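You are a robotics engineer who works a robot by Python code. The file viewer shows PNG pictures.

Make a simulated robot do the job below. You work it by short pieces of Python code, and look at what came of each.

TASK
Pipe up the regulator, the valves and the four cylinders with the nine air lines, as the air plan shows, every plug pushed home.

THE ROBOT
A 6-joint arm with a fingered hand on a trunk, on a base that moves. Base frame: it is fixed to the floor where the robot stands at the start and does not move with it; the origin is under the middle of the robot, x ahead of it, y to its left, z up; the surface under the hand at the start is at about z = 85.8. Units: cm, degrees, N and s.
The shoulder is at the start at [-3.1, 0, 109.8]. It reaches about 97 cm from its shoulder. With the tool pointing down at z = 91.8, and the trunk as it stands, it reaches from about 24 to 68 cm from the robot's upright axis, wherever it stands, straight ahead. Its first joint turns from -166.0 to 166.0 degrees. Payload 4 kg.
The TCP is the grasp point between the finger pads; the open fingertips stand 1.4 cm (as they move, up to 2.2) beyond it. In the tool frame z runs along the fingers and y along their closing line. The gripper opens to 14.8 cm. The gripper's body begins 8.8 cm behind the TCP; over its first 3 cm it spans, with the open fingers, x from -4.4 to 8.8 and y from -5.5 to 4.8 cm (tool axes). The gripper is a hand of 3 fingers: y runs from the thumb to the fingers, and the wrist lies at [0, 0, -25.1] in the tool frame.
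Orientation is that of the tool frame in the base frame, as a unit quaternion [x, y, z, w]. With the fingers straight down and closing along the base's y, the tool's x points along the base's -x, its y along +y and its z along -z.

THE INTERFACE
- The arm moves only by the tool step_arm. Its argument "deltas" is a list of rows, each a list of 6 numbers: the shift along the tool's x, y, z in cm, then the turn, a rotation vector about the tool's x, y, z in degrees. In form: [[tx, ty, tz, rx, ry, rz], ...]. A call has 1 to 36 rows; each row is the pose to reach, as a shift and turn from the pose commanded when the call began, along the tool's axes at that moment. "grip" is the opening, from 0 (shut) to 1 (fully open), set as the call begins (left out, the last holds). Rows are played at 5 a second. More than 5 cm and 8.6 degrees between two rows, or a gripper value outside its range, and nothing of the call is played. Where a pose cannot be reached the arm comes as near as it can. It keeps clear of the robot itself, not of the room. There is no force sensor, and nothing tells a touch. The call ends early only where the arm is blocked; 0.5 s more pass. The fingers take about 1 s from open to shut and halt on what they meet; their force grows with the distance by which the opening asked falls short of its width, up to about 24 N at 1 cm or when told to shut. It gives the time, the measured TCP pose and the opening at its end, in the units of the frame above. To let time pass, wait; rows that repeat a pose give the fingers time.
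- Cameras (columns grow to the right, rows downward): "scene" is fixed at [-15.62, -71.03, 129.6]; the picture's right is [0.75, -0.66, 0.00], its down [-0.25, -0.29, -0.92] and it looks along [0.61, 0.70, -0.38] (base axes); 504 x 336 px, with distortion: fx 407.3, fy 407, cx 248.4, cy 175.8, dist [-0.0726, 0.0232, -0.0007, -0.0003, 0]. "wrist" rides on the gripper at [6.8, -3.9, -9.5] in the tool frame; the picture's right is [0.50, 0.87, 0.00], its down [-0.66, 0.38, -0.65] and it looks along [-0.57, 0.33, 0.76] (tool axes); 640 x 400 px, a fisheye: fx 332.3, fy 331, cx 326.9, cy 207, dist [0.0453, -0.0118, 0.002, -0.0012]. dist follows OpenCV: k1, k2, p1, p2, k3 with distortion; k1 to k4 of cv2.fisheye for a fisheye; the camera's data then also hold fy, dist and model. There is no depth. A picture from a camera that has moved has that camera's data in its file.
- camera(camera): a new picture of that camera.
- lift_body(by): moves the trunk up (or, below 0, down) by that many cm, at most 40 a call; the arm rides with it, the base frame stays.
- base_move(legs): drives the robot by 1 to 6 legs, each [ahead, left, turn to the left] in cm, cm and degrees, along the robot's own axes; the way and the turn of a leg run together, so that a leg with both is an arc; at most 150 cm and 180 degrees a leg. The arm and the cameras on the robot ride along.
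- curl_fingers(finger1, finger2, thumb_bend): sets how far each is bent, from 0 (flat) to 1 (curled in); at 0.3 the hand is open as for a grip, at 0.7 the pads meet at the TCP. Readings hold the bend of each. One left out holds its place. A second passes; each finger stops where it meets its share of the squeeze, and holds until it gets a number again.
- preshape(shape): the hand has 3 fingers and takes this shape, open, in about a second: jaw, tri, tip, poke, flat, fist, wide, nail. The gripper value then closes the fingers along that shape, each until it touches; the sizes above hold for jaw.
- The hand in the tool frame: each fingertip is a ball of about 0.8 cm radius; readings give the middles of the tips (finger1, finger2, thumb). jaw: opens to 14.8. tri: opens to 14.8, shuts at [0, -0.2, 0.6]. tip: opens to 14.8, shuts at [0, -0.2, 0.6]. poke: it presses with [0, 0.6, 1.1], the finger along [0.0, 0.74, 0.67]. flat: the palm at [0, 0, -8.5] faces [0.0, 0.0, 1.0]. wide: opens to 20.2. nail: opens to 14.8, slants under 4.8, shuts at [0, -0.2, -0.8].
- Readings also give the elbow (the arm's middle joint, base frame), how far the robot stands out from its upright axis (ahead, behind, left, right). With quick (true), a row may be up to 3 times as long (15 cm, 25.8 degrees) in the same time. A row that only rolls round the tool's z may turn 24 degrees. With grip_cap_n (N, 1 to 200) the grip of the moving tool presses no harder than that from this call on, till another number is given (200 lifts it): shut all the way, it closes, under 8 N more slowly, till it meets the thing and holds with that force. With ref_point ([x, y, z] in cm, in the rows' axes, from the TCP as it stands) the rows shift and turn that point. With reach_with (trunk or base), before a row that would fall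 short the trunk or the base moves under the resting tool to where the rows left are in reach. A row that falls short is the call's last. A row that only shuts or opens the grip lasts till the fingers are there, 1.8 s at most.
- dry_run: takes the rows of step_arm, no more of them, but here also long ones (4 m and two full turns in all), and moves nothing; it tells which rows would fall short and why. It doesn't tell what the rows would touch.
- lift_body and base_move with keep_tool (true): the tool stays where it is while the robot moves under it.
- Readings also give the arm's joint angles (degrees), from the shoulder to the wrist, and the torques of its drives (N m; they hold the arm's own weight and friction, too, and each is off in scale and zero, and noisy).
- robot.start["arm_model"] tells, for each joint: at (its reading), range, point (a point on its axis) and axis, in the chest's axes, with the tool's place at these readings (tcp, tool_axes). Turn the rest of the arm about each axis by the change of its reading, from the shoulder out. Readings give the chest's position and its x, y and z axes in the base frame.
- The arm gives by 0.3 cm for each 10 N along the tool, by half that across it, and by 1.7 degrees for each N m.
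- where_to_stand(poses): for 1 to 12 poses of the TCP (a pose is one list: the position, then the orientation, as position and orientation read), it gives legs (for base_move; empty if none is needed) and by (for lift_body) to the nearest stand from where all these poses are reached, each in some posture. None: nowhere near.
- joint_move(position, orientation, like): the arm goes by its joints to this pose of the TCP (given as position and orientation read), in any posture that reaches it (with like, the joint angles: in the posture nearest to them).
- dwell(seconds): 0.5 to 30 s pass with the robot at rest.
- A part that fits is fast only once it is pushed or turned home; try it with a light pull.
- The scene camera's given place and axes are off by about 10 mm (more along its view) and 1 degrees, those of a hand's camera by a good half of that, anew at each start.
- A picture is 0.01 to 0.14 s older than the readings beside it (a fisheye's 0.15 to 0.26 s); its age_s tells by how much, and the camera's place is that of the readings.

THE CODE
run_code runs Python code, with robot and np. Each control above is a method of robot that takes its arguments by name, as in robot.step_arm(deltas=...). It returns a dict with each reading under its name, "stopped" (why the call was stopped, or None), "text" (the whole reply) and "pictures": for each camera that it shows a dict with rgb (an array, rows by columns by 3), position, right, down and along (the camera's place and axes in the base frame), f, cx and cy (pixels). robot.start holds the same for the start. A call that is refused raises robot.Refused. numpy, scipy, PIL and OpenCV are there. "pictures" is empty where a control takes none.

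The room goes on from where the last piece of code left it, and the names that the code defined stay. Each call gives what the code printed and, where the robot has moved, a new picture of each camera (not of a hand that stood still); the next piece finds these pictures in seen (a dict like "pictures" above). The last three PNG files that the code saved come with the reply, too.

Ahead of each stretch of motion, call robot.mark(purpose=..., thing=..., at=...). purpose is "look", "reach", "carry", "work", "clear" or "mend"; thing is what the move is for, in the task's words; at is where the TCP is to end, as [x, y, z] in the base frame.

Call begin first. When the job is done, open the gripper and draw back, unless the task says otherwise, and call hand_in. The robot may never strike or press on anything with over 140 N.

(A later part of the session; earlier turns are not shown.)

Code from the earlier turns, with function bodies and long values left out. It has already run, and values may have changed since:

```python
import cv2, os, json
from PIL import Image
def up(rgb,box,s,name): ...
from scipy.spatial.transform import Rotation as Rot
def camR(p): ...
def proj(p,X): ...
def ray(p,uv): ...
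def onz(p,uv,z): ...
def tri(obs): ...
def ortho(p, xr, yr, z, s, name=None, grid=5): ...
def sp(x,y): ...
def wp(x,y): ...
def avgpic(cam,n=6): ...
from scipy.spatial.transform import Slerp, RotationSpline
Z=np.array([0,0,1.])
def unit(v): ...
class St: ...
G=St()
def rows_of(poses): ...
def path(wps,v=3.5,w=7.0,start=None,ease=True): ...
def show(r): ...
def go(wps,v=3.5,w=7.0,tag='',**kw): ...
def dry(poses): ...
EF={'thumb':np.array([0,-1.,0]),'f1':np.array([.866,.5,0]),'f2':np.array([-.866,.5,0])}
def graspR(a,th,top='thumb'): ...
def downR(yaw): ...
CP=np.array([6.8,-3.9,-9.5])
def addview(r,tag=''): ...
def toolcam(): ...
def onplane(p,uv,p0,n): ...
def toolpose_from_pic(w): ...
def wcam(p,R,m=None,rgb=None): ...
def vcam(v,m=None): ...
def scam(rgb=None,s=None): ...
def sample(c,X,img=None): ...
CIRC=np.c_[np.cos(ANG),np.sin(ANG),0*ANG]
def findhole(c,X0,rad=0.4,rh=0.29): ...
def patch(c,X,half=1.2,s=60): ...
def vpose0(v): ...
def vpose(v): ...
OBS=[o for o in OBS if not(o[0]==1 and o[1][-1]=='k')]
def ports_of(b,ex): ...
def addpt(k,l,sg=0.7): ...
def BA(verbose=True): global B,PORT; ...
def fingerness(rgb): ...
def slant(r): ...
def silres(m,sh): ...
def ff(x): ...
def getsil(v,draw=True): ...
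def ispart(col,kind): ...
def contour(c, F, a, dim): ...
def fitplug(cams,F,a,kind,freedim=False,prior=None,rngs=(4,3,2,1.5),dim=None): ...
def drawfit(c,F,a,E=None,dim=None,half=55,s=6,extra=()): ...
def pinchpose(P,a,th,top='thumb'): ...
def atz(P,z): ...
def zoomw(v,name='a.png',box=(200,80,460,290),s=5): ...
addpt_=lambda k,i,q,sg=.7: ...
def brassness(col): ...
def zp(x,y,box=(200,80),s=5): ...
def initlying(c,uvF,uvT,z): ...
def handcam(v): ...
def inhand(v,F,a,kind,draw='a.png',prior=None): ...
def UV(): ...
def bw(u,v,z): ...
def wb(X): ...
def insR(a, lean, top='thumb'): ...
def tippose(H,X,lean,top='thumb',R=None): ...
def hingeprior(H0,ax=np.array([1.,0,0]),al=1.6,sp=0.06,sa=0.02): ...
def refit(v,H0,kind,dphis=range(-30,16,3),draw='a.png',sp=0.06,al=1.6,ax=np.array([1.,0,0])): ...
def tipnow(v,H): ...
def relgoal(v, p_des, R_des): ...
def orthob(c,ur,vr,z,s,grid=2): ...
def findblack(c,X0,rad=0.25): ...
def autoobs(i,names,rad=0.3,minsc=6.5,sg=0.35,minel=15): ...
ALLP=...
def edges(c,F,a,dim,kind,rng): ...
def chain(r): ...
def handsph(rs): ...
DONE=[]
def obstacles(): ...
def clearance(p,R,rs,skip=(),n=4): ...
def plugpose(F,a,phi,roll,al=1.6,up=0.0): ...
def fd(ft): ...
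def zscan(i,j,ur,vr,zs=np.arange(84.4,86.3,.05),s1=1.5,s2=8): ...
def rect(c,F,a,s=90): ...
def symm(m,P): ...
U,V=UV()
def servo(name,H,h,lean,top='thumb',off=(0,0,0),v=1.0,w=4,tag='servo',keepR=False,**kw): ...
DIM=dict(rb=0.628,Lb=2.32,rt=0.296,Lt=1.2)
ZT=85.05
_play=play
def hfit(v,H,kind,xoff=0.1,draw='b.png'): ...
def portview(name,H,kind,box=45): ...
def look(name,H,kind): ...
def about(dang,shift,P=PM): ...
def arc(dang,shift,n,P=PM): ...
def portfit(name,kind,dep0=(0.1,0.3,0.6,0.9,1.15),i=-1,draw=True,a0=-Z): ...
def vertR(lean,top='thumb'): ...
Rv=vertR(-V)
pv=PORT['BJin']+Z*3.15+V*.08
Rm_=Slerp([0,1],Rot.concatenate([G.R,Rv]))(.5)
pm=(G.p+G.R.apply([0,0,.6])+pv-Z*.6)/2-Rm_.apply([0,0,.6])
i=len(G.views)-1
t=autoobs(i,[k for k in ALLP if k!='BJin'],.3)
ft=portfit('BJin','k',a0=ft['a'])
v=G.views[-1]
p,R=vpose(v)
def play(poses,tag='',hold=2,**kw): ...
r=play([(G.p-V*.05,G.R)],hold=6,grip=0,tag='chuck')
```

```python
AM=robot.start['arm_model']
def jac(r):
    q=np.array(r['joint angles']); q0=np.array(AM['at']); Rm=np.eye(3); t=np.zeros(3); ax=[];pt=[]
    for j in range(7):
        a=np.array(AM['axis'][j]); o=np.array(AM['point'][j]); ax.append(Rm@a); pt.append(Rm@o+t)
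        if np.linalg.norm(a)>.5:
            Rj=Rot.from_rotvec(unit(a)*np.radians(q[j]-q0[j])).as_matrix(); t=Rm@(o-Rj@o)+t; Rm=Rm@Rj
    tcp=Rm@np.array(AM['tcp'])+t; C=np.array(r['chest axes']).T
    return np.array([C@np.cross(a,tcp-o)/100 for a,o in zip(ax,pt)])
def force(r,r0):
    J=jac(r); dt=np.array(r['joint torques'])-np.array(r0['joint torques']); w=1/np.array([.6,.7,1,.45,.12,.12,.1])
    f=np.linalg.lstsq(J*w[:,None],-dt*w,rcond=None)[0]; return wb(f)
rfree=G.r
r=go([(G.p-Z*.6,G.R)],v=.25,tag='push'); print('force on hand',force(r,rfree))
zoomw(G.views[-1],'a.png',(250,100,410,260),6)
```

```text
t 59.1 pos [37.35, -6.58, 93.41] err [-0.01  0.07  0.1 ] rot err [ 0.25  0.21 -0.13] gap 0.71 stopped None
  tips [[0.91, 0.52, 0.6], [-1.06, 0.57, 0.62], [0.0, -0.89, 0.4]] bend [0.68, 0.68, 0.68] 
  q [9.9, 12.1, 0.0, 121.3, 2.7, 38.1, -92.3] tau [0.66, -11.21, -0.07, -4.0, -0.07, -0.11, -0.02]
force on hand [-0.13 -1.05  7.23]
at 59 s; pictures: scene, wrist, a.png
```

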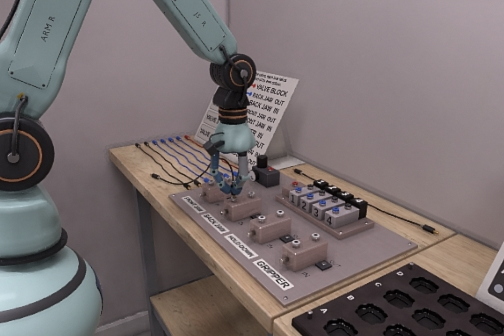

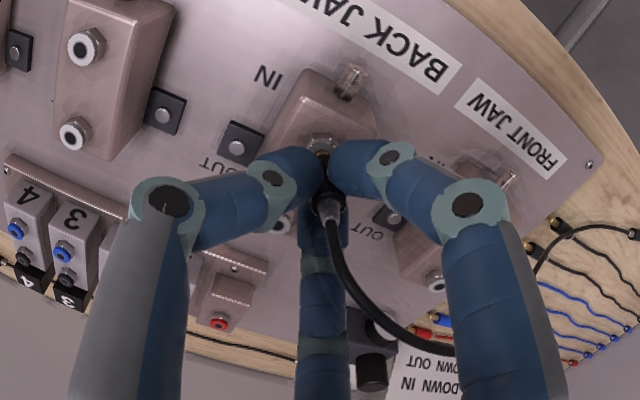

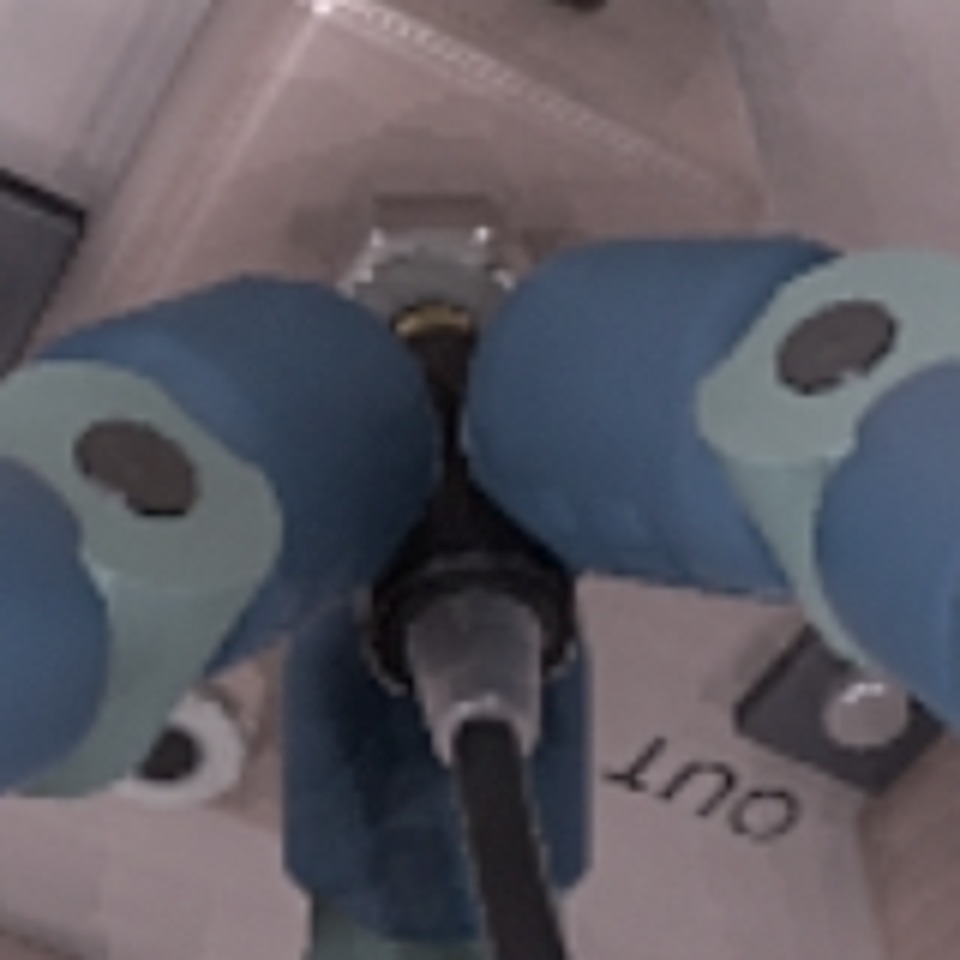

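```python
r=go([(G.p-Z*.6,G.R)],v=.25,tag='push'); print('force on hand',force(r,rfree))
a=zoomw(G.views[-1],None,(250,100,410,260),5)
r=go([(G.p-Z*.4,G.R)],v=.2,tag='push'); print('force on hand',force(r,rfree))
b=zoomw(G.views[-1],None,(250,100,410,260),5); Image.fromarray(np.hstack([a,b])).save('a.png')
```

```text
t 60.4 pos [37.32, -6.64, 93.28] err [-0.04  0.01  0.57] rot err [ 0.11 -0.01 -0.13] gap 0.8 stopped None
  tips [[0.95, 0.42, 0.46], [-1.06, 0.57, 0.62], [0.0, -0.89, 0.4]] bend [0.69, 0.68, 0.68] 
  q [9.9, 12.3, 0.0, 121.5, 2.8, 37.5, -92.3] tau [-0.13, -8.14, -0.12, -0.81, 0.13, 0.09, 0.03]
force on hand [ 0.83 -2.48 16.27]
t 61.7 pos [37.31, -6.76, 92.73] err [-0.05 -0.11  0.42] rot err [ 0.12  0.1  -0.13] gap 0.84 stopped None
  tips [[0.99, 0.38, 0.45], [-1.08, 0.49, 0.64], [-0.05, -0.98, 0.49]] bend [0.69, 0.68, 0.68] 
  q [9.9, 12.9, 0.0, 121.6, 2.8, 36.9, -92.3] tau [-0.3, -8.73, 0.03, -1.49, 0.12, 0.01, 0.04]
force on hand [ 0.5  -2.55 14.68]
at 62 s; pictures: scene, wrist, a.png
```

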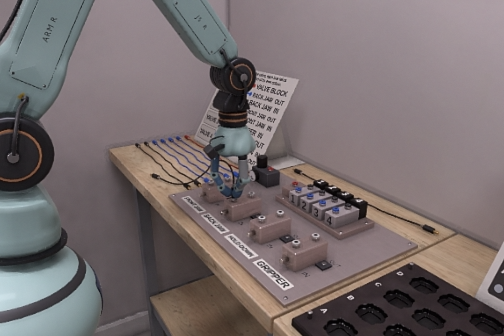

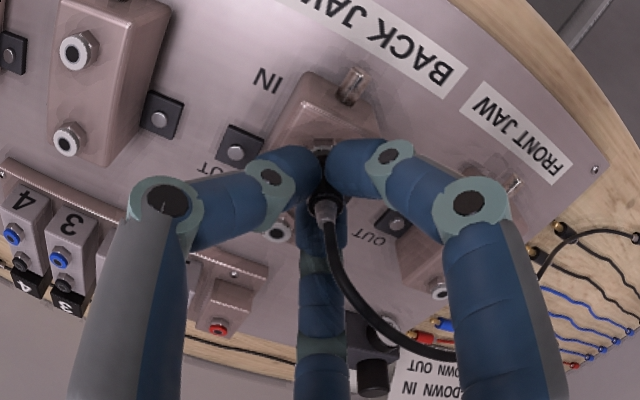

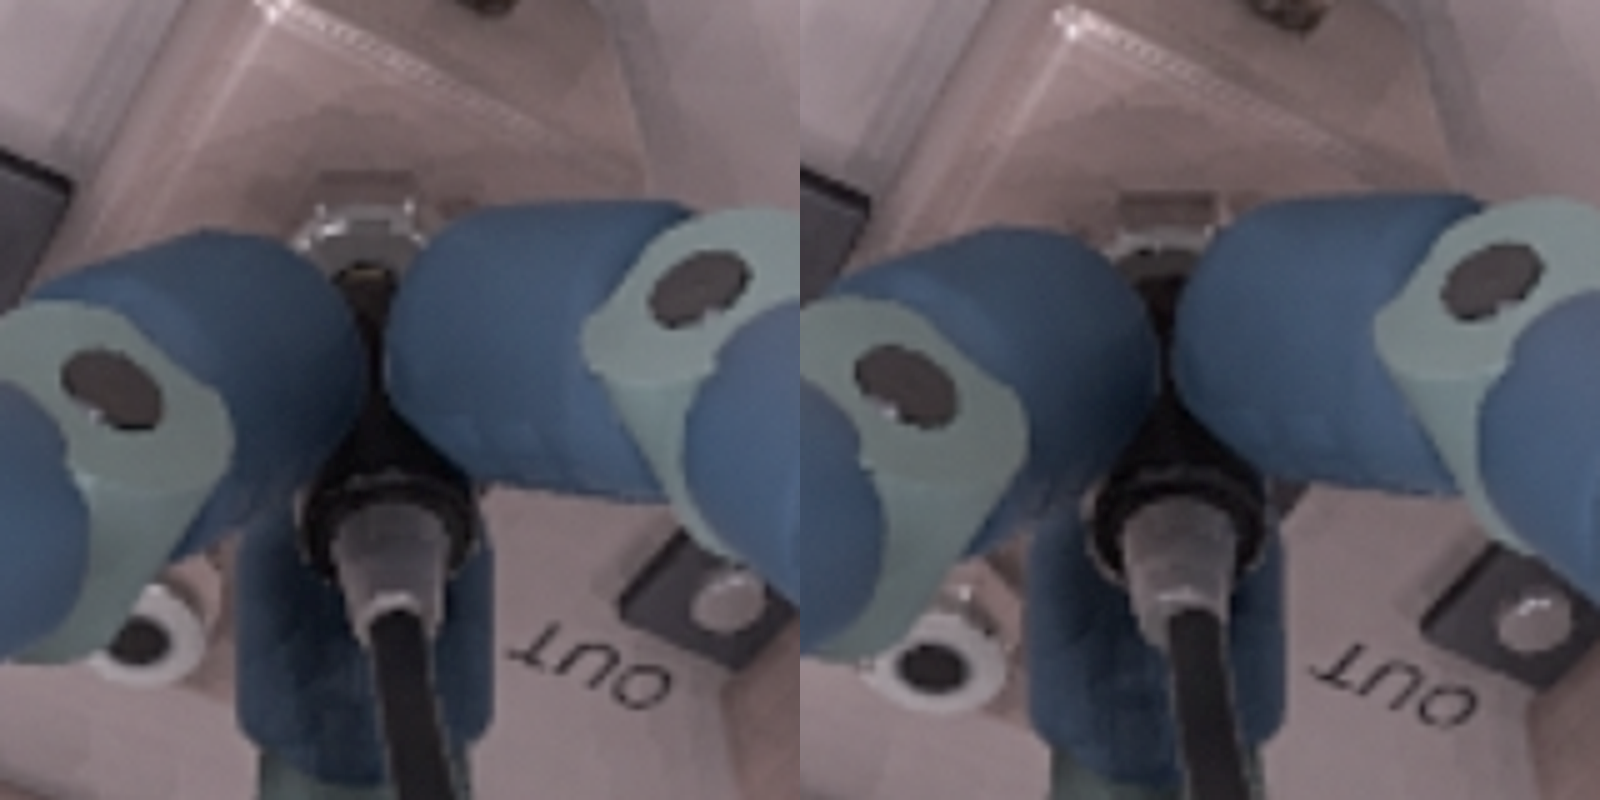

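```python
r=go([(G.p-Z*.3,G.R)],v=.3,tag='push'); print('force on hand',force(r,rfree))
r=go([(G.p+Z*1.0,G.R)],v=.4,tag='pull'); print('force on hand',force(r,rfree))
zoomw(G.views[-1],'a.png',(250,100,410,260),5)
```

```text
t 62.3 pos [37.35, -6.72, 92.66] err [-0.01 -0.07  0.65] rot err [ 0.11 -0.01 -0.13] gap 0.84 stopped None
  tips [[0.99, 0.38, 0.45], [-1.08, 0.49, 0.64], [-0.02, -1.0, 0.38]] bend [0.69, 0.68, 0.68] 
  q [10.0, 13.0, 0.0, 121.6, 2.9, 36.7, -92.5] tau [-0.05, -7.02, 0.08, -0.91, 0.13, -0.09, -0.01]
force on hand [ 0.01 -2.45 18.62]
t 64.2 pos [37.35, -6.72, 92.9] err [-0.01 -0.07 -0.11] rot err [ 0.26  0.32 -0.25] gap 0.77 stopped None
  tips [[0.99, 0.38, 0.45], [-1.08, 0.49, 0.64], [-0.01, -1.06, 0.44]] bend [0.69, 0.68, 0.68] 
  q [9.9, 12.7, 0.0, 121.5, 2.8, 37.3, -92.4] tau [0.32, -17.88, -0.1, -7.76, -0.06, -0.11, 0.08]
force on hand [-0.17 -1.36 -8.71]
at 64 s; pictures: scene, wrist, a.png
```

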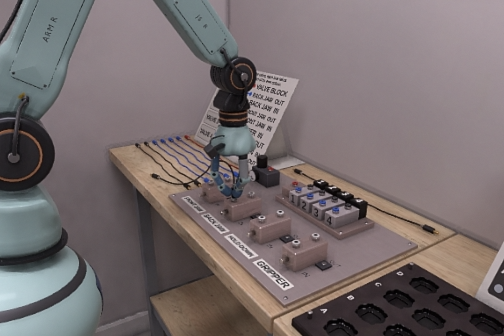

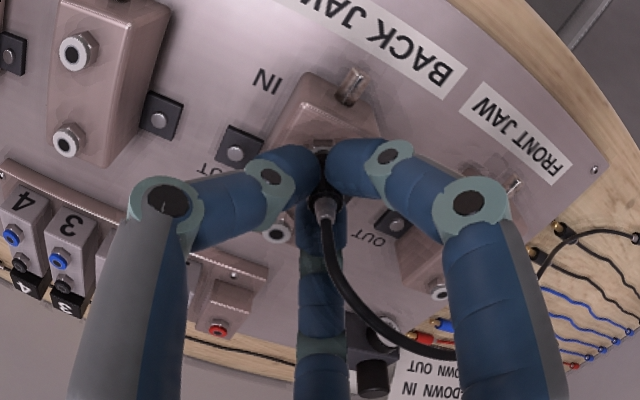

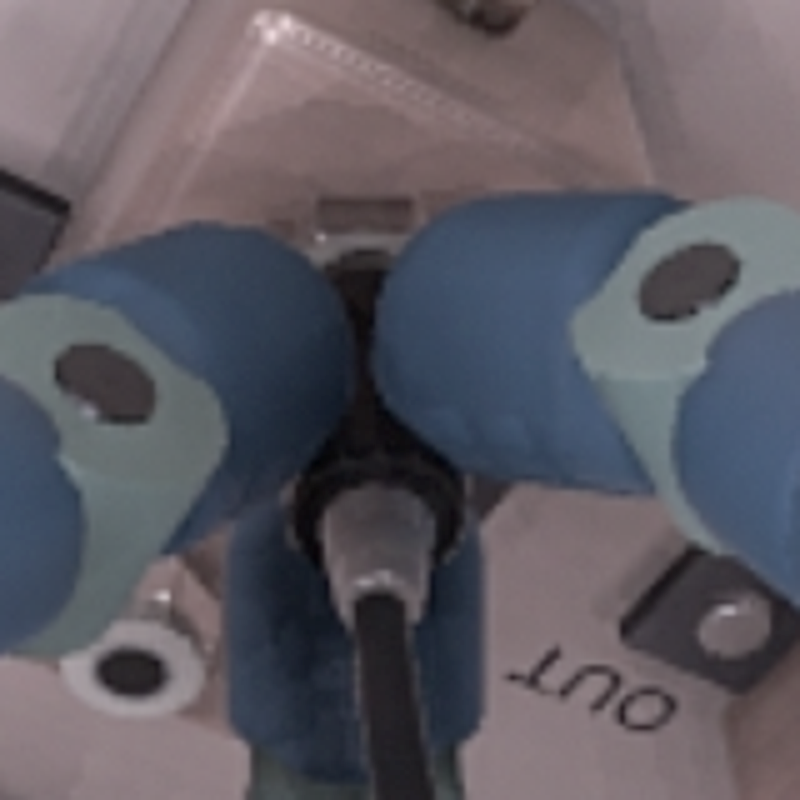

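```python
DONE.append('BJin')
robot.mark(purpose='clear',thing='black plug in BACK JAW IN',at=list(map(float,np.round(G.p+Z*9,1))))
r=go([(G.p-Z*.1,G.R)],grip=0.165,hold=2,tag='open')
r=go([(G.p+Z*4,G.R),(G.p+Z*10+V*3-U*3,G.R*Rot.from_rotvec([0,0,np.radians(15)]))],v=3,tag='up')
i=len(G.views)-1; t=autoobs(i,[k for k in ALLP if k not in DONE],.3); BA(False); Image.fromarray(t).save('c.png')
v=G.views[-1]; up(v['w']['rgb'],(0,0,640,400),2.5,'a.png'); up(v['s']['rgb'],(100,120,300,260),7,'b.png')
```

```text
t 66.2 pos [37.38, -6.73, 92.89] err [ 0.02 -0.08 -0.02] rot err [ 0.14  0.33 -0.25] gap 2.52 stopped None
  tips [[1.67, 1.0, 0.54], [-1.81, 0.97, 0.64], [0.07, -2.02, 0.59]] bend [0.64, 0.63, 0.63] 
  q [9.9, 12.8, 0.0, 121.4, 2.7, 37.3, -92.3] tau [0.72, -15.07, -0.14, -5.18, -0.05, -0.11, 0.03]
t 67.6 pos [34.93, -3.24, 103.08] err [ 0.03 -0.05  0.17] rot err [ 0.11 -0.02  0.27] gap 2.52 stopped None
  tips [[1.67, 1.0, 0.54], [-1.81, 0.97, 0.64], [0.07, -2.02, 0.59]] bend [0.64, 0.63, 0.63] 
  q [5.4, -1.5, 0.0, 120.8, 1.2, 51.7, -71.7] tau [0.82, -10.11, 0.15, -6.5, -0.02, 0.02, 0.0]
at 68 s; pictures: scene, wrist, c.png, a.png, b.png
```

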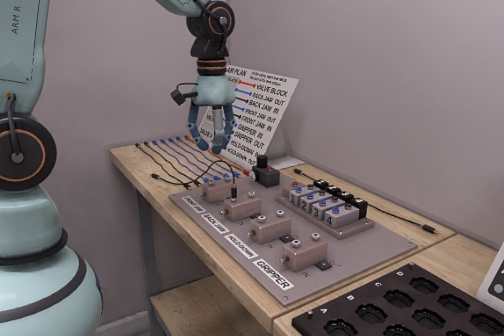

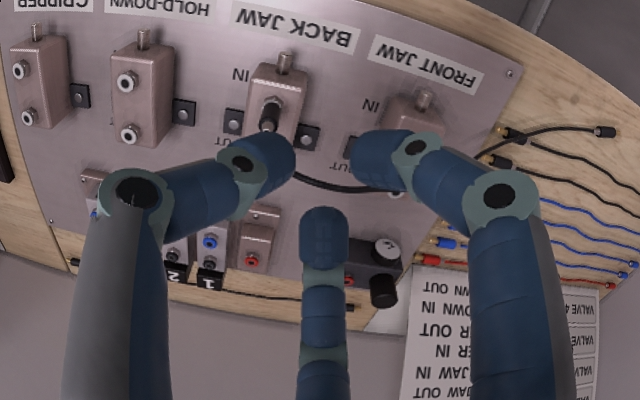

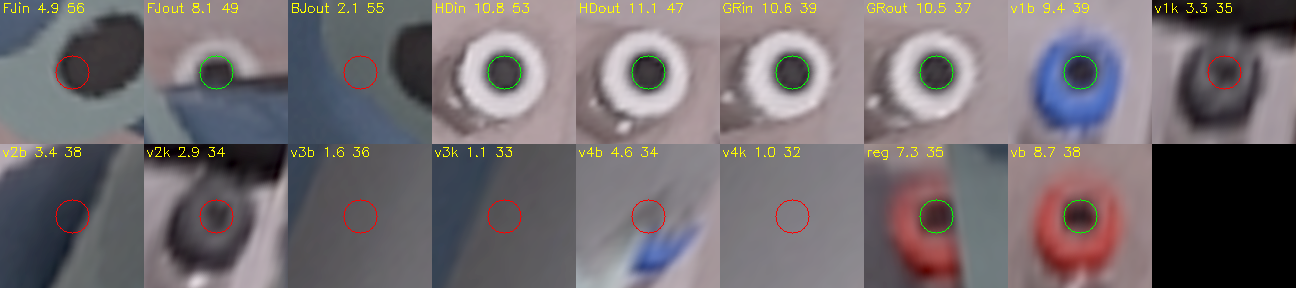

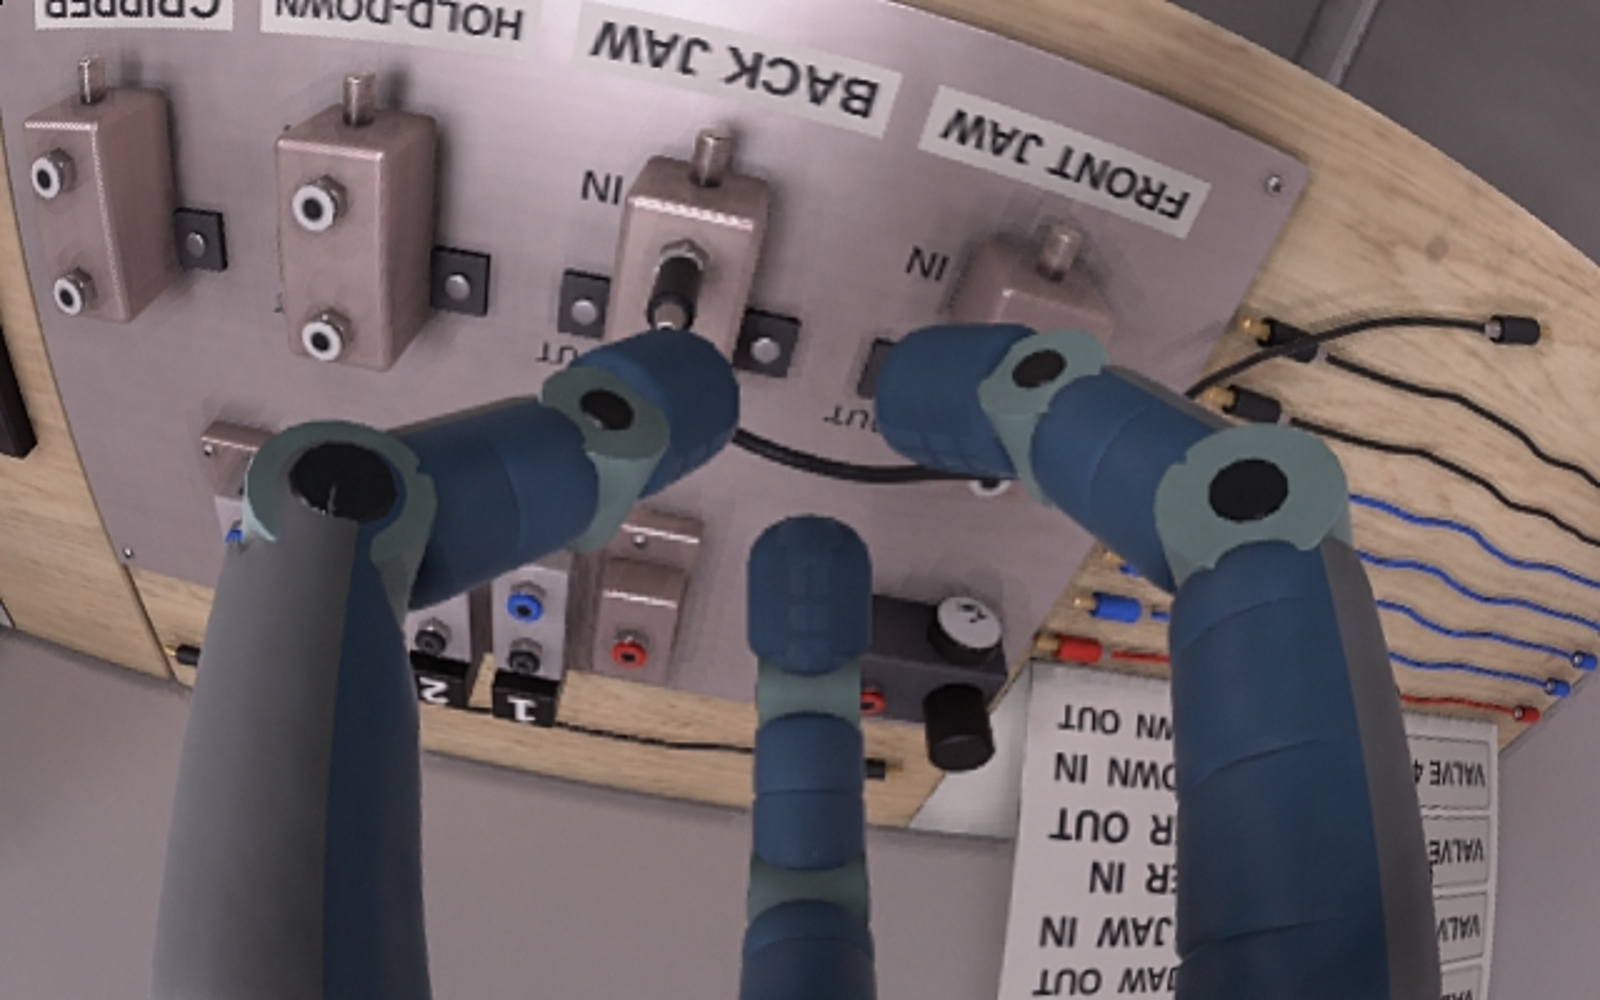

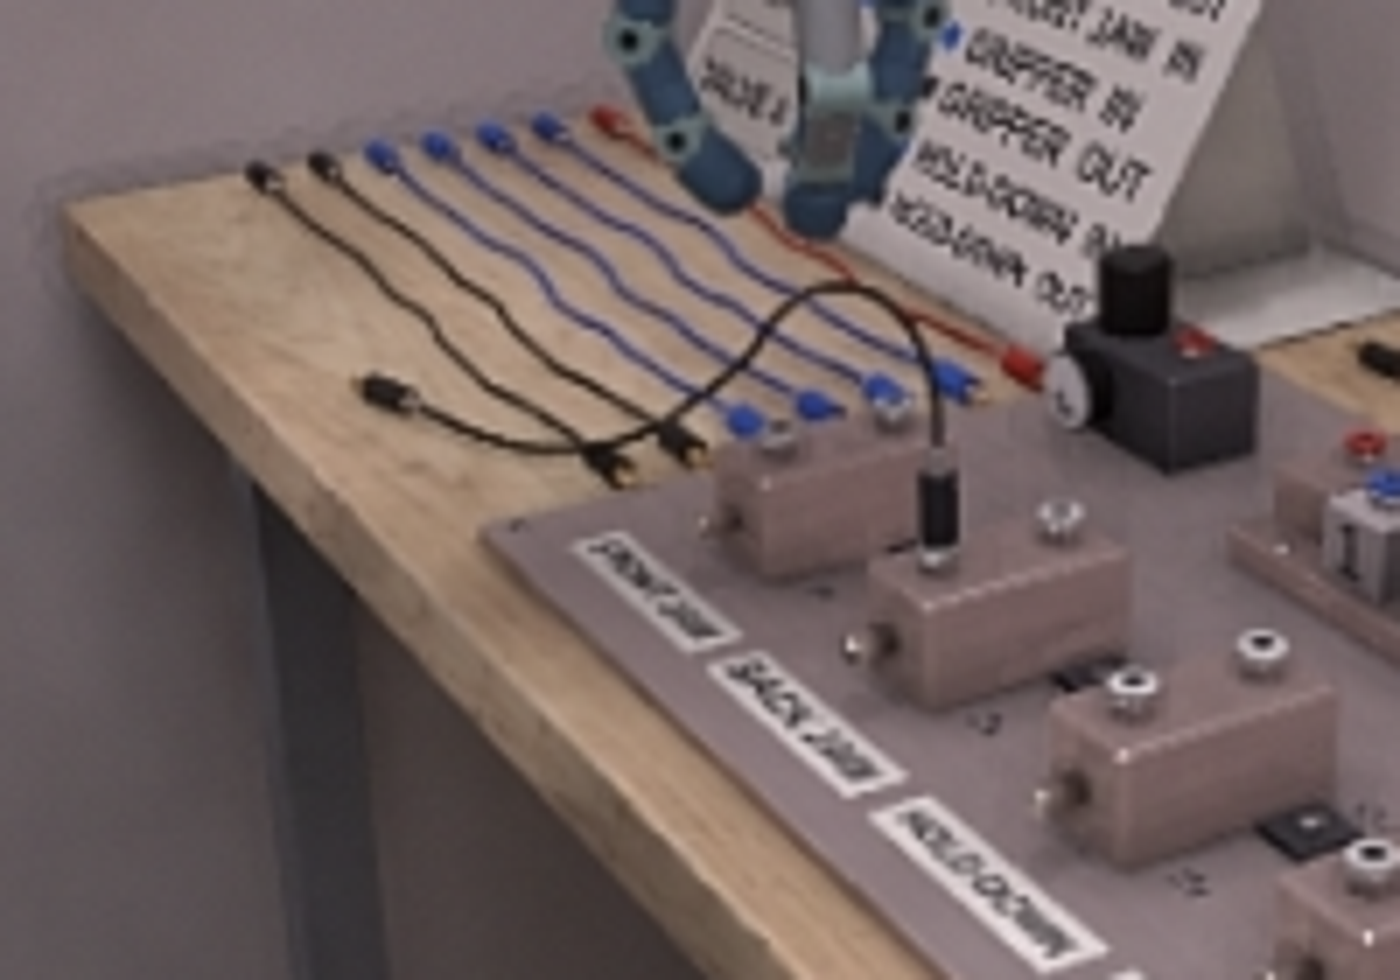

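```python
def autoobs(i,names,rad=0.3,minsc=6.5,sg=0.35,minel=15):
    c=vcam(G.views[i]); tiles=[]
    OBS[:]=[o for o in OBS if not(o[0]==i and o[1] in names)]
    for k in names:
        X0=PORT[k]; uv0=proj(c,X0)
        if not(12<uv0[0]<628 and 12<uv0[1]<388) or (X0-c['position'])@c['along']<0: continue
        el=np.degrees(np.arcsin(unit(c['position']-X0)[2])); D=np.linalg.norm(c['position']-X0)
        if el<minel: continue
        if k[-1]=='k': X,uv,sc=findblack(c,X0,min(rad,.25)); ok=sc>3.0 and D<30
        else: X,uv,sc=findhole(c,X0,rad); ok=sc>minsc
        ring=sample(c,X+CIRC*.5); fn=fingerness(ring)
        if k[-1]!='b' or k=='vb': ok=ok and (fn>.17).sum()<3
        else: ok=ok and (fn>.35).mean()>.8
        if k[-1]!='k': br=ring.max(-1); ok=ok and br.min()>.5*np.median(br)
        ok=ok and np.abs(X-X0).max()<rad
        if ok: OBS.append((i,k,uv,(sg if k[-1]!='k' else .5)*max(1,12/D)))
        if fn.mean()>.2 and not ok and k[-1]!='b': continue
        t=patch(c,X); t=(255*(t/255.)**.7).astype(np.uint8); cv2.circle(t,(72,72),int(.29*60),(0,255,0) if ok else (255,0,0),1); cv2.putText(t,'%s %.1f %d'%(k,sc,el),(2,12),0,.45,(255,255,0)); tiles.append(t[:144,:144])
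    if not tiles: return np.zeros((144,144*9,3),np.uint8)
    while len(tiles)%9: tiles.append(tiles[0]*0)
    return np.vstack([np.hstack(tiles[j:j+9]) for j in range(0,len(tiles),9)])
i=len(G.views)-1
autoobs(i,[k for k in ALLP if k not in DONE]); autoobs(19,['v3k','v4k']); autoobs(25,['v1k','v2k']); BA(); U,V=UV()
v=G.views[i]; c=vcam(v); sc_=scam(avgpic('scene',4)[0]['rgb'])
ft=fitplug([c,sc_],PORT['BJin']+Z*.05,-Z,'k',dim=dict(DIM,Lt=.36),prior=lambda F,a:np.r_[(F-PORT['BJin'])[:2]/.03,a[:2]/.01]); print('home check',wb(ft['F']-PORT['BJin']),ft['n'],ft['rms'])
im1=drawfit(sc_,ft['F'],ft['a'],ft['E'][1],dict(DIM,Lt=.36),16,20)
ZP=ZT+DIM['rb']
def lying(cams,F,a,kind,z=None,rngs=(5,3.5,2.5,1.5)):
    z=ZP if z is None else z
    return fitplug(cams,F,a,kind,prior=lambda F,a:np.repeat([((F-a*1.2)[2]-z)/.08,a[2]/.03],6),rngs=rngs)
F,a=initlying(c,wp(1535,331),wp(1550,333),ZP); Rr=onz(c,wp(1497,328),ZP); a=unit(F-Rr)
ft=lying([c,sc_],F,a,'k'); print(wb(ft['F']),wb(ft['a']),ft['n'],ft['rms'])
Image.fromarray(np.hstack([im1,drawfit(c,ft['F'],ft['a'],ft['E'][0],None,32,10)])).save('a.png')
TAIL=ft
for top in ('f1','thumb'):
    p,R=pinchpose(atz(ft['F']-ft['a']*1.6,85.88),ft['a'],50,top); print(top,clearance(p,R,[2,2,2]),dry([(p,R)]))
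```

```text
cost 44.148229512512 398 
mount [-0.22  0.22  0.31 -0.2  -0.09 -0.19] sd [0.07 0.04 0.05 0.05 0.08 0.08] 
scene [ 0.41  0.22 -0.41  0.39 -0.49 -0.39] 
board [ -9.51  39.22   4.38  90.75   4.61  11.21  51.86 -12.98  90.83   3.6    4.2 ] sd [0.08 0.07 0.03 0.03 0.01 0.02 0.08 0.04 0.04 0.04 0.01]
{'reg': [56.68, 1.34, 90.66], 'vb': [54.95, -9.03, 90.24], 'corner': [32.41, 14.01, 85.5], 'screw': [33.38, 12.79, 85.82], 'b1tip': [45.35, 12.96, 85.53], 'b2tip': [48.33, 12.48, 85.73], 'k1tip': [36.21, 14.35, 85.6]}
0 [-0.04  0.01  0.05 -0.01  0.01 -0.02] max px (0.72, 'screw')
1 [ 0.06  0.02 -0.04 -0.03 -0.04  0.03] max px (0.82, 'b1tip')
2 [-0.08 -0.01 -0.   -0.14  0.11  0.11] max px (0.66, 'corner')
3 [ 0.07 -0.01  0.11 -0.06 -0.04  0.02] max px (1.02, 'corner')
12 [-0.01  0.02 -0.01 -0.01  0.02  0.07] max px (0.16, 'FJout')
13 [ 0.05 -0.   -0.04 -0.03 -0.   -0.03] max px (0.2, 'FJin')
15 [-0.   -0.03 -0.02 -0.03 -0.01 -0.01] max px (0.17, 'BJout')
16 [-0.    0.02 -0.01  0.01  0.   -0.  ] max px (0.02, 'HDout')
19 [ 0.02  0.02 -0.05  0.01 -0.   -0.07] max px (0.24, 'v4b')
20 [ 0.01  0.01 -0.03 -0.02  0.08 -0.  ] max px (0.61, 'HDin')
24 [-0.02 -0.01 -0.04 -0.05 -0.01  0.06] max px (0.24, 'v2b')
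25 [-0.   -0.02 -0.    0.    0.   -0.02] max px (0.09, 'v1k')
28 [-0.   -0.04 -0.02 -0.04  0.01 -0.01] max px (0.11, 'FJin')
29 [ 0.02 -0.01 -0.03  0.06  0.06  0.07] max px (0.19, 'FJin')
31 [-0.02 -0.01  0.02 -0.01 -0.03 -0.01] max px (0.22, 'BJout')
32 [ 0.09 -0.01  0.03  0.07 -0.01  0.01] max px (0.79, 'BJout')
33 [-0.02  0.01  0.02 -0.05  0.    0.08] max px (0.19, 'FJin')
34 [ 0.    0.04 -0.02  0.07 -0.   -0.01] max px (0.11, 'BJout')
35 [ 0.    0.01  0.04  0.05 -0.02 -0.02] max px (0.19, 'BJout')
36 [-0.06  0.04  0.06  0.7  -0.05 -0.11] max px (0.81, 'BJout')
37 [-0.02 -0.02 -0.01  0.    0.01 -0.01] max px (0.04, 'HDout')
47 [-0.04 -0.01  0.02 -0.05  0.01 -0.09] max px (0.14, 'GRout')
home check [0.01 0.04 0.07] [40, 37] 0.7006888825652265
[30.98 34.38 85.81] [-0.32  0.95 -0.  ] [42, 24] 0.7907967696039454
f1 [(-0.12, 'th.2', 'table'), (5.95, 'palm', 'board'), (7.15, 'wrist', 'c_FJin'), (7.88, 'body', 'FJ')] every row is in reach
fingertips at the last pose, as now bent (base frame): [[36.3, 28.9, 88.0], [38.3, 27.3, 85.6], [34.8, 26.8, 85.7]]
thumb [(-0.12, 'f1.2', 'table'), (5.95, 'palm', 'board'), (7.15, 'wrist', 'c_FJin'), (7.88, 'body', 'FJ')] every row is in reach
fingertips at the last pose, as now bent (base frame): [[38.2, 27.3, 85.7], [34.8, 26.8, 85.7], [36.3, 28.9, 88.0]]
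at 68 s; pictures: scene, wrist, a.png
```

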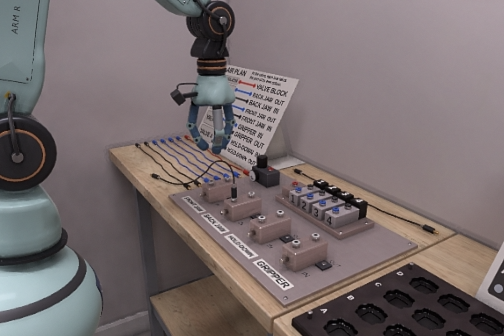

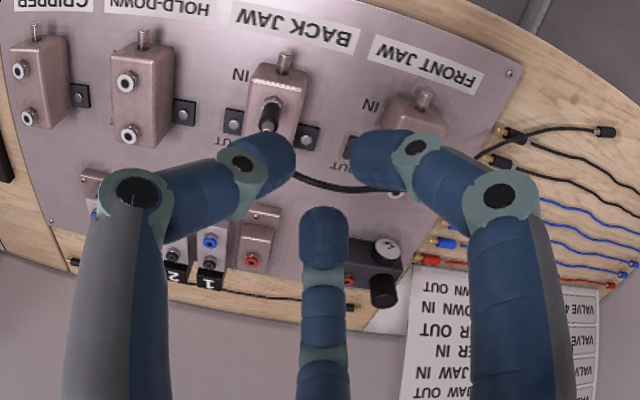

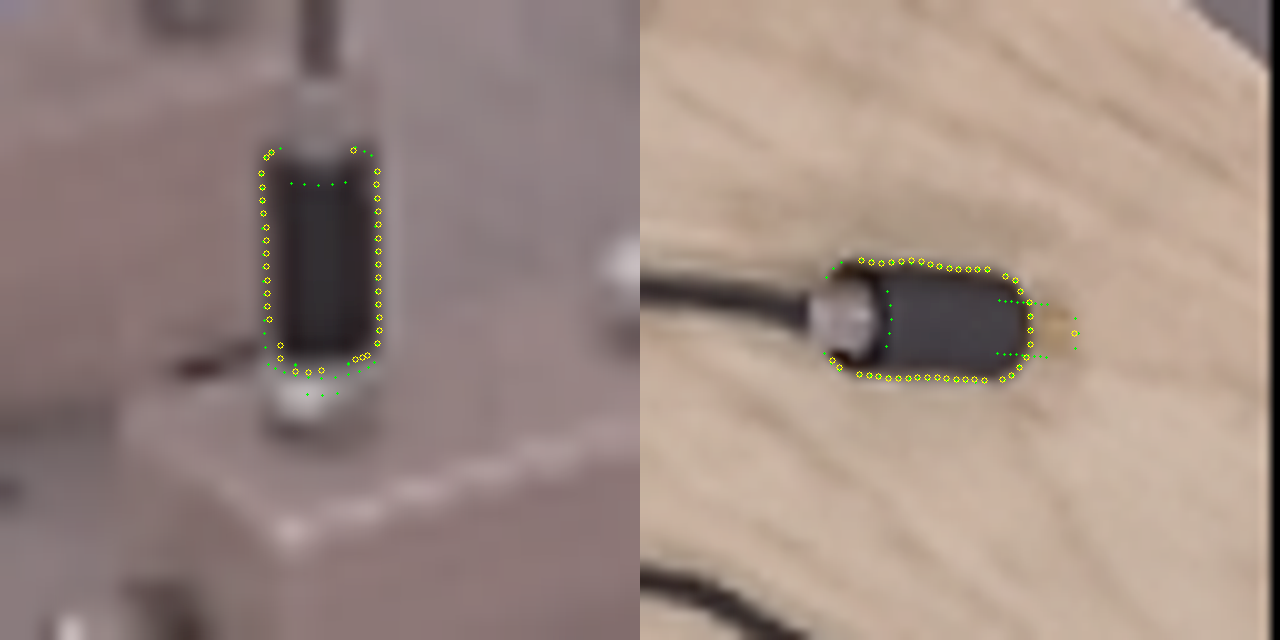

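```python
OBS[:]=[o for o in OBS if o[0] not in (36,32)]; BA(False)
FI={'f1':0,'f2':1,'thumb':2}; KW={'f1':'finger1','f2':'finger2','thumb':'thumb_bend'}
def pair(top): return [k for k in FI if k!=top]
def hx(top): return unit(np.cross(Z,unit(EF[top])))
def fmid(v,top): return np.mean([v['tips'][FI[k]] for k in pair(top)],0)
def report(v,ft,top):
    d=fmid(v,top)-ft['F']; upv=unit(np.cross(hx(top),ft['a']))
    return 'phi %.1f skew %.1f | along %.2f up %.2f side %.2f n %s rms %.2f'%(np.degrees(np.arctan2(ft['a']@unit(EF[top]),ft['a'][2])),np.degrees(np.arcsin(ft['a']@hx(top))),d@ft['a'],d@upv,-(d-ft['a']*(d@ft['a']))@hx(top),ft['n'],ft['rms'])
def totool(v,ft):
    p,R=vpose(v); return dict(ft,F=R.inv().apply(ft['F']-p),a=R.inv().apply(ft['a']))
def seelying(ft,kind,top,z=None,half=70):
    v=G.views[-1]; c=vcam(v); best=None; l=np.cross(Z,ft['a'])
    for dl,ds,da in [(0,0,0),(.25,0,0),(-.25,0,0),(0,.3,0),(0,-.3,0),(0,0,9),(0,0,-9),(.5,0,0),(-.5,0,0)]:
        a=Rot.from_euler('z',da,degrees=True).apply(ft['a']); f=lying([c],ft['F']-ft['a']*1.2+a*1.2+l*dl+ft['a']*ds,a,kind,z)
        sc=f['n'][0]/(0.5+f['rms'])
        if best is None or sc>best[0]: best=(sc,f)
        if f['n'][0]>45 and f['rms']<.7: break
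    f=best[1]; print('lying',wb(f['F']),'heading %.1f'%np.degrees(np.arctan2(f['a']@V,f['a']@U)),report(v,totool(v,f),top))
    Image.fromarray(drawfit(c,f['F'],f['a'],f['E'][0],None,half,6)).save('a.png'); return f
top='f1'; ft=TAIL; P=ft['F']-ft['a']*1.62
robot.mark(purpose='reach',thing='black air line, second plug',at=list(map(float,np.round(atz(P,86.8),1))))
pre=pinchpose(atz(P-ft['a']*.8,88.3),ft['a'],52,top)
r=go([pinchpose(bw(32,22,101),ft['a'],22,top),pinchpose(atz(P-ft['a']*1.2,91),ft['a'],46,top),pre],tag='pre')
ft=seelying(ft,'k',top)
```

```text
t 70.5 pos [36.67, 26.56, 89.24] err [ 0.06  0.14 -0.06] rot err [-0.09  0.24 -0.27] gap 2.5 stopped None
  tips [[1.67, 1.0, 0.54], [-1.64, 1.01, 0.57], [0.07, -2.02, 0.59]] bend [0.64, 0.63, 0.63] 
  q [-9.2, 32.3, 0.0, 117.7, 73.4, 53.6, -93.0] tau [-0.14, -19.28, 0.1, -3.11, 0.36, 0.59, 0.01]
lying [31.   34.6  85.64] heading 108.0 phi 37.1 skew 0.3 | along -2.64 up 2.39 side -0.04 n [41] rms 0.50
at 71 s; pictures: scene, wrist, a.png
```

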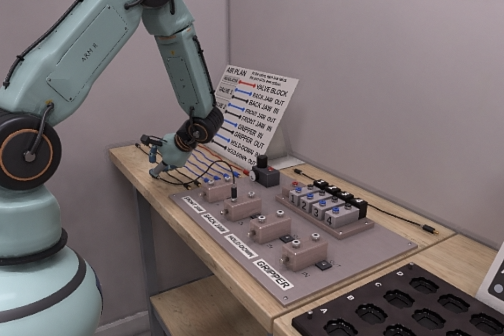

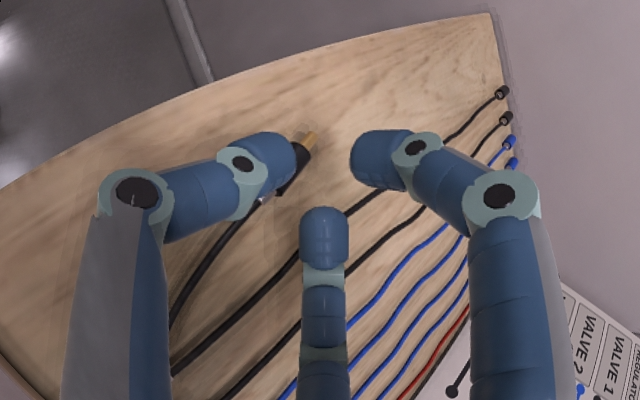

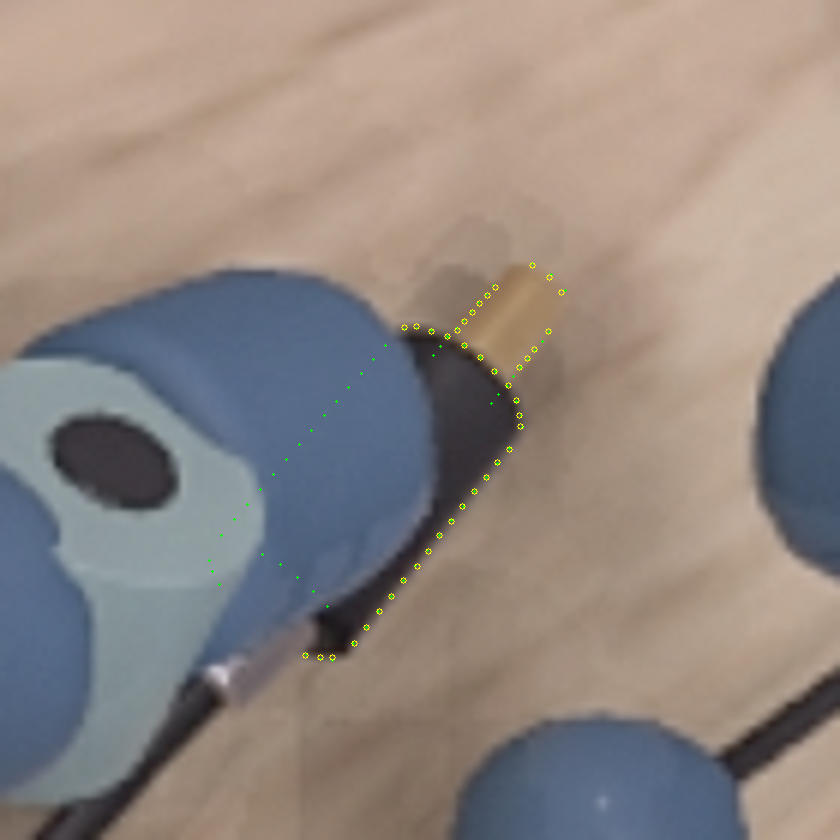

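```python
rfree=G.r
P=ft['F']-ft['a']*1.65
r=go([pinchpose(atz(P-ft['a']*.2,86.5),ft['a'],52,top),pinchpose(atz(P,85.87),ft['a'],52,top)],v=1.2,tag='d'); print('force',force(r,rfree))
ft=seelying(ft,'k',top)
```

```text
t 72.2 pos [36.6, 27.34, 87.01] err [ 0.06 -0.05  0.14] rot err [-0.04  0.35 -0.03] gap 2.48 stopped None
  tips [[1.67, 1.0, 0.54], [-1.64, 1.01, 0.57], [-0.04, -1.87, 0.49]] bend [0.64, 0.64, 0.63] 
  q [-10.2, 35.6, 0.0, 117.4, 76.7, 52.4, -96.2] tau [0.23, -16.49, -0.04, -3.04, -0.08, -0.54, 0.04]
force [-0.37  0.35  5.82]
lying [31.1  34.63 85.62] heading 108.5 phi 37.2 skew -0.5 | along -1.81 up 0.20 side -0.00 n [50] rms 0.62
at 72 s; pictures: scene, wrist, a.png
```

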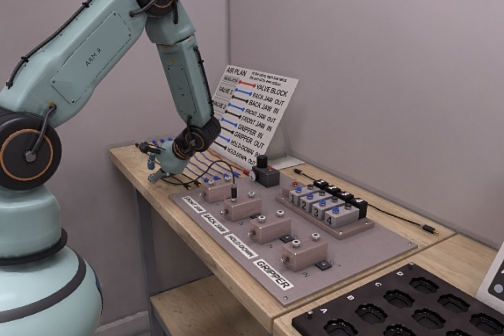

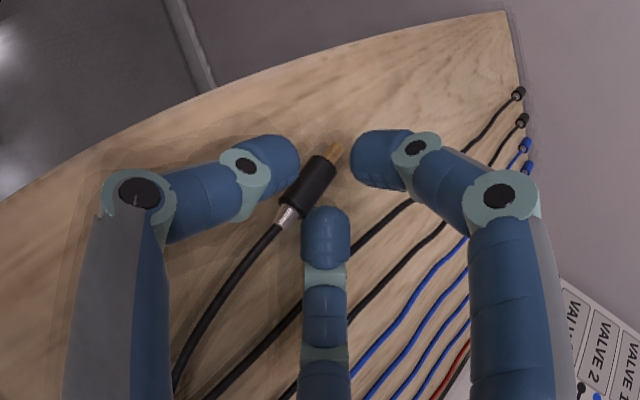

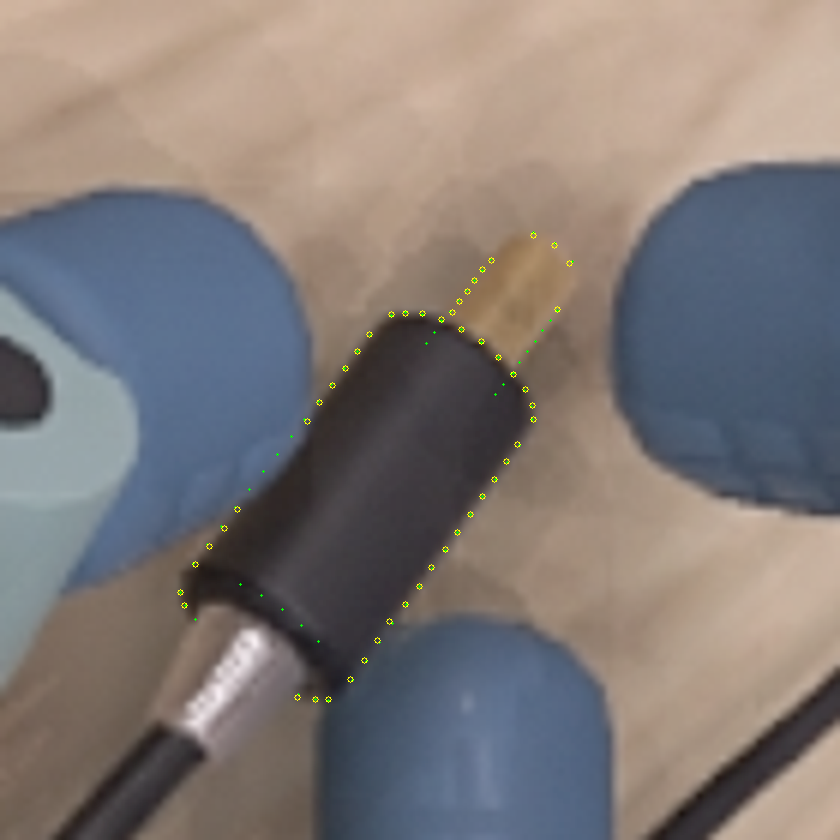

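```python
def hfit(v,H,kind,top,xoff=0.06,sx=.1):
    h=hx(top); sgn=np.sign(h@CP); mid=fmid(v,top); xm=mid@h+xoff*sgn; ch=handcam(v); best=None
    for dp,ds in [(0,0),(5,0),(10,0),(-5,0),(0,-.25),(5,-.25),(15,0),(0,.2),(10,-.25),(0,-.5),(20,0)]:
        a=Rot.from_rotvec(h*np.radians(dp)).apply(H['a']); al=-(mid-H['F'])@H['a']; F0=H['F']-H['a']*al+a*(al+ds); al=float(np.clip(al+ds,.8,2))
        ft=fitplug([ch],F0,a,kind,prior=lambda F,a:np.repeat([((F-a*al)@h-xm)/sx,(a@h-H['a']@h)/.06],4),rngs=(3.5,2.5,1.5))
        sc=ft['n'][0]/(0.5+ft['rms'])
        if best is None or sc>best[0]: best=(sc,ft)
        if ft['n'][0]>=40 and ft['rms']<.6: break
    ft=best[1]; print('in hand F',ft['F'],'a',ft['a'],report(v,ft,top)); return ft
def pinch(ft,kind,top,b=0.70):
    H=totool(G.views[-1],ft)
    r=robot.curl_fingers(**{KW[k]:b for k in pair(top)}); G.r=r; show(r); v=addview(r,'pinch')
    H=hfit(v,H,kind,top); Image.fromarray(drawfit(handcam(v),H['F'],H['a'],H['E'][0],None,60,7)).save('a.png'); return H
H=pinch(ft,'k',top)
```

```text
t 73.2 pos [36.55, 27.35, 86.9] err [ 0.01 -0.04  0.03] rot err [-0.04  0.12 -0.14] gap 1.33 stopped None
  tips [[1.67, 1.0, 0.54], [-1.19, 0.8, 1.04], [0.01, -1.27, 0.72]] bend [0.64, 0.65, 0.7] 
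  q [-10.2, 35.5, 0.0, 117.4, 76.8, 52.3, -96.4] tau [-1.19, -16.5, -0.02, -2.11, -0.1, -0.06, 0.04]
in hand F [0.13 0.09 2.48] a [0.5  0.28 0.82] phi 34.9 skew -0.6 | along -1.77 up 0.27 side -0.06 n [35] rms 0.32
at 73 s; pictures: scene, wrist, a.png
```

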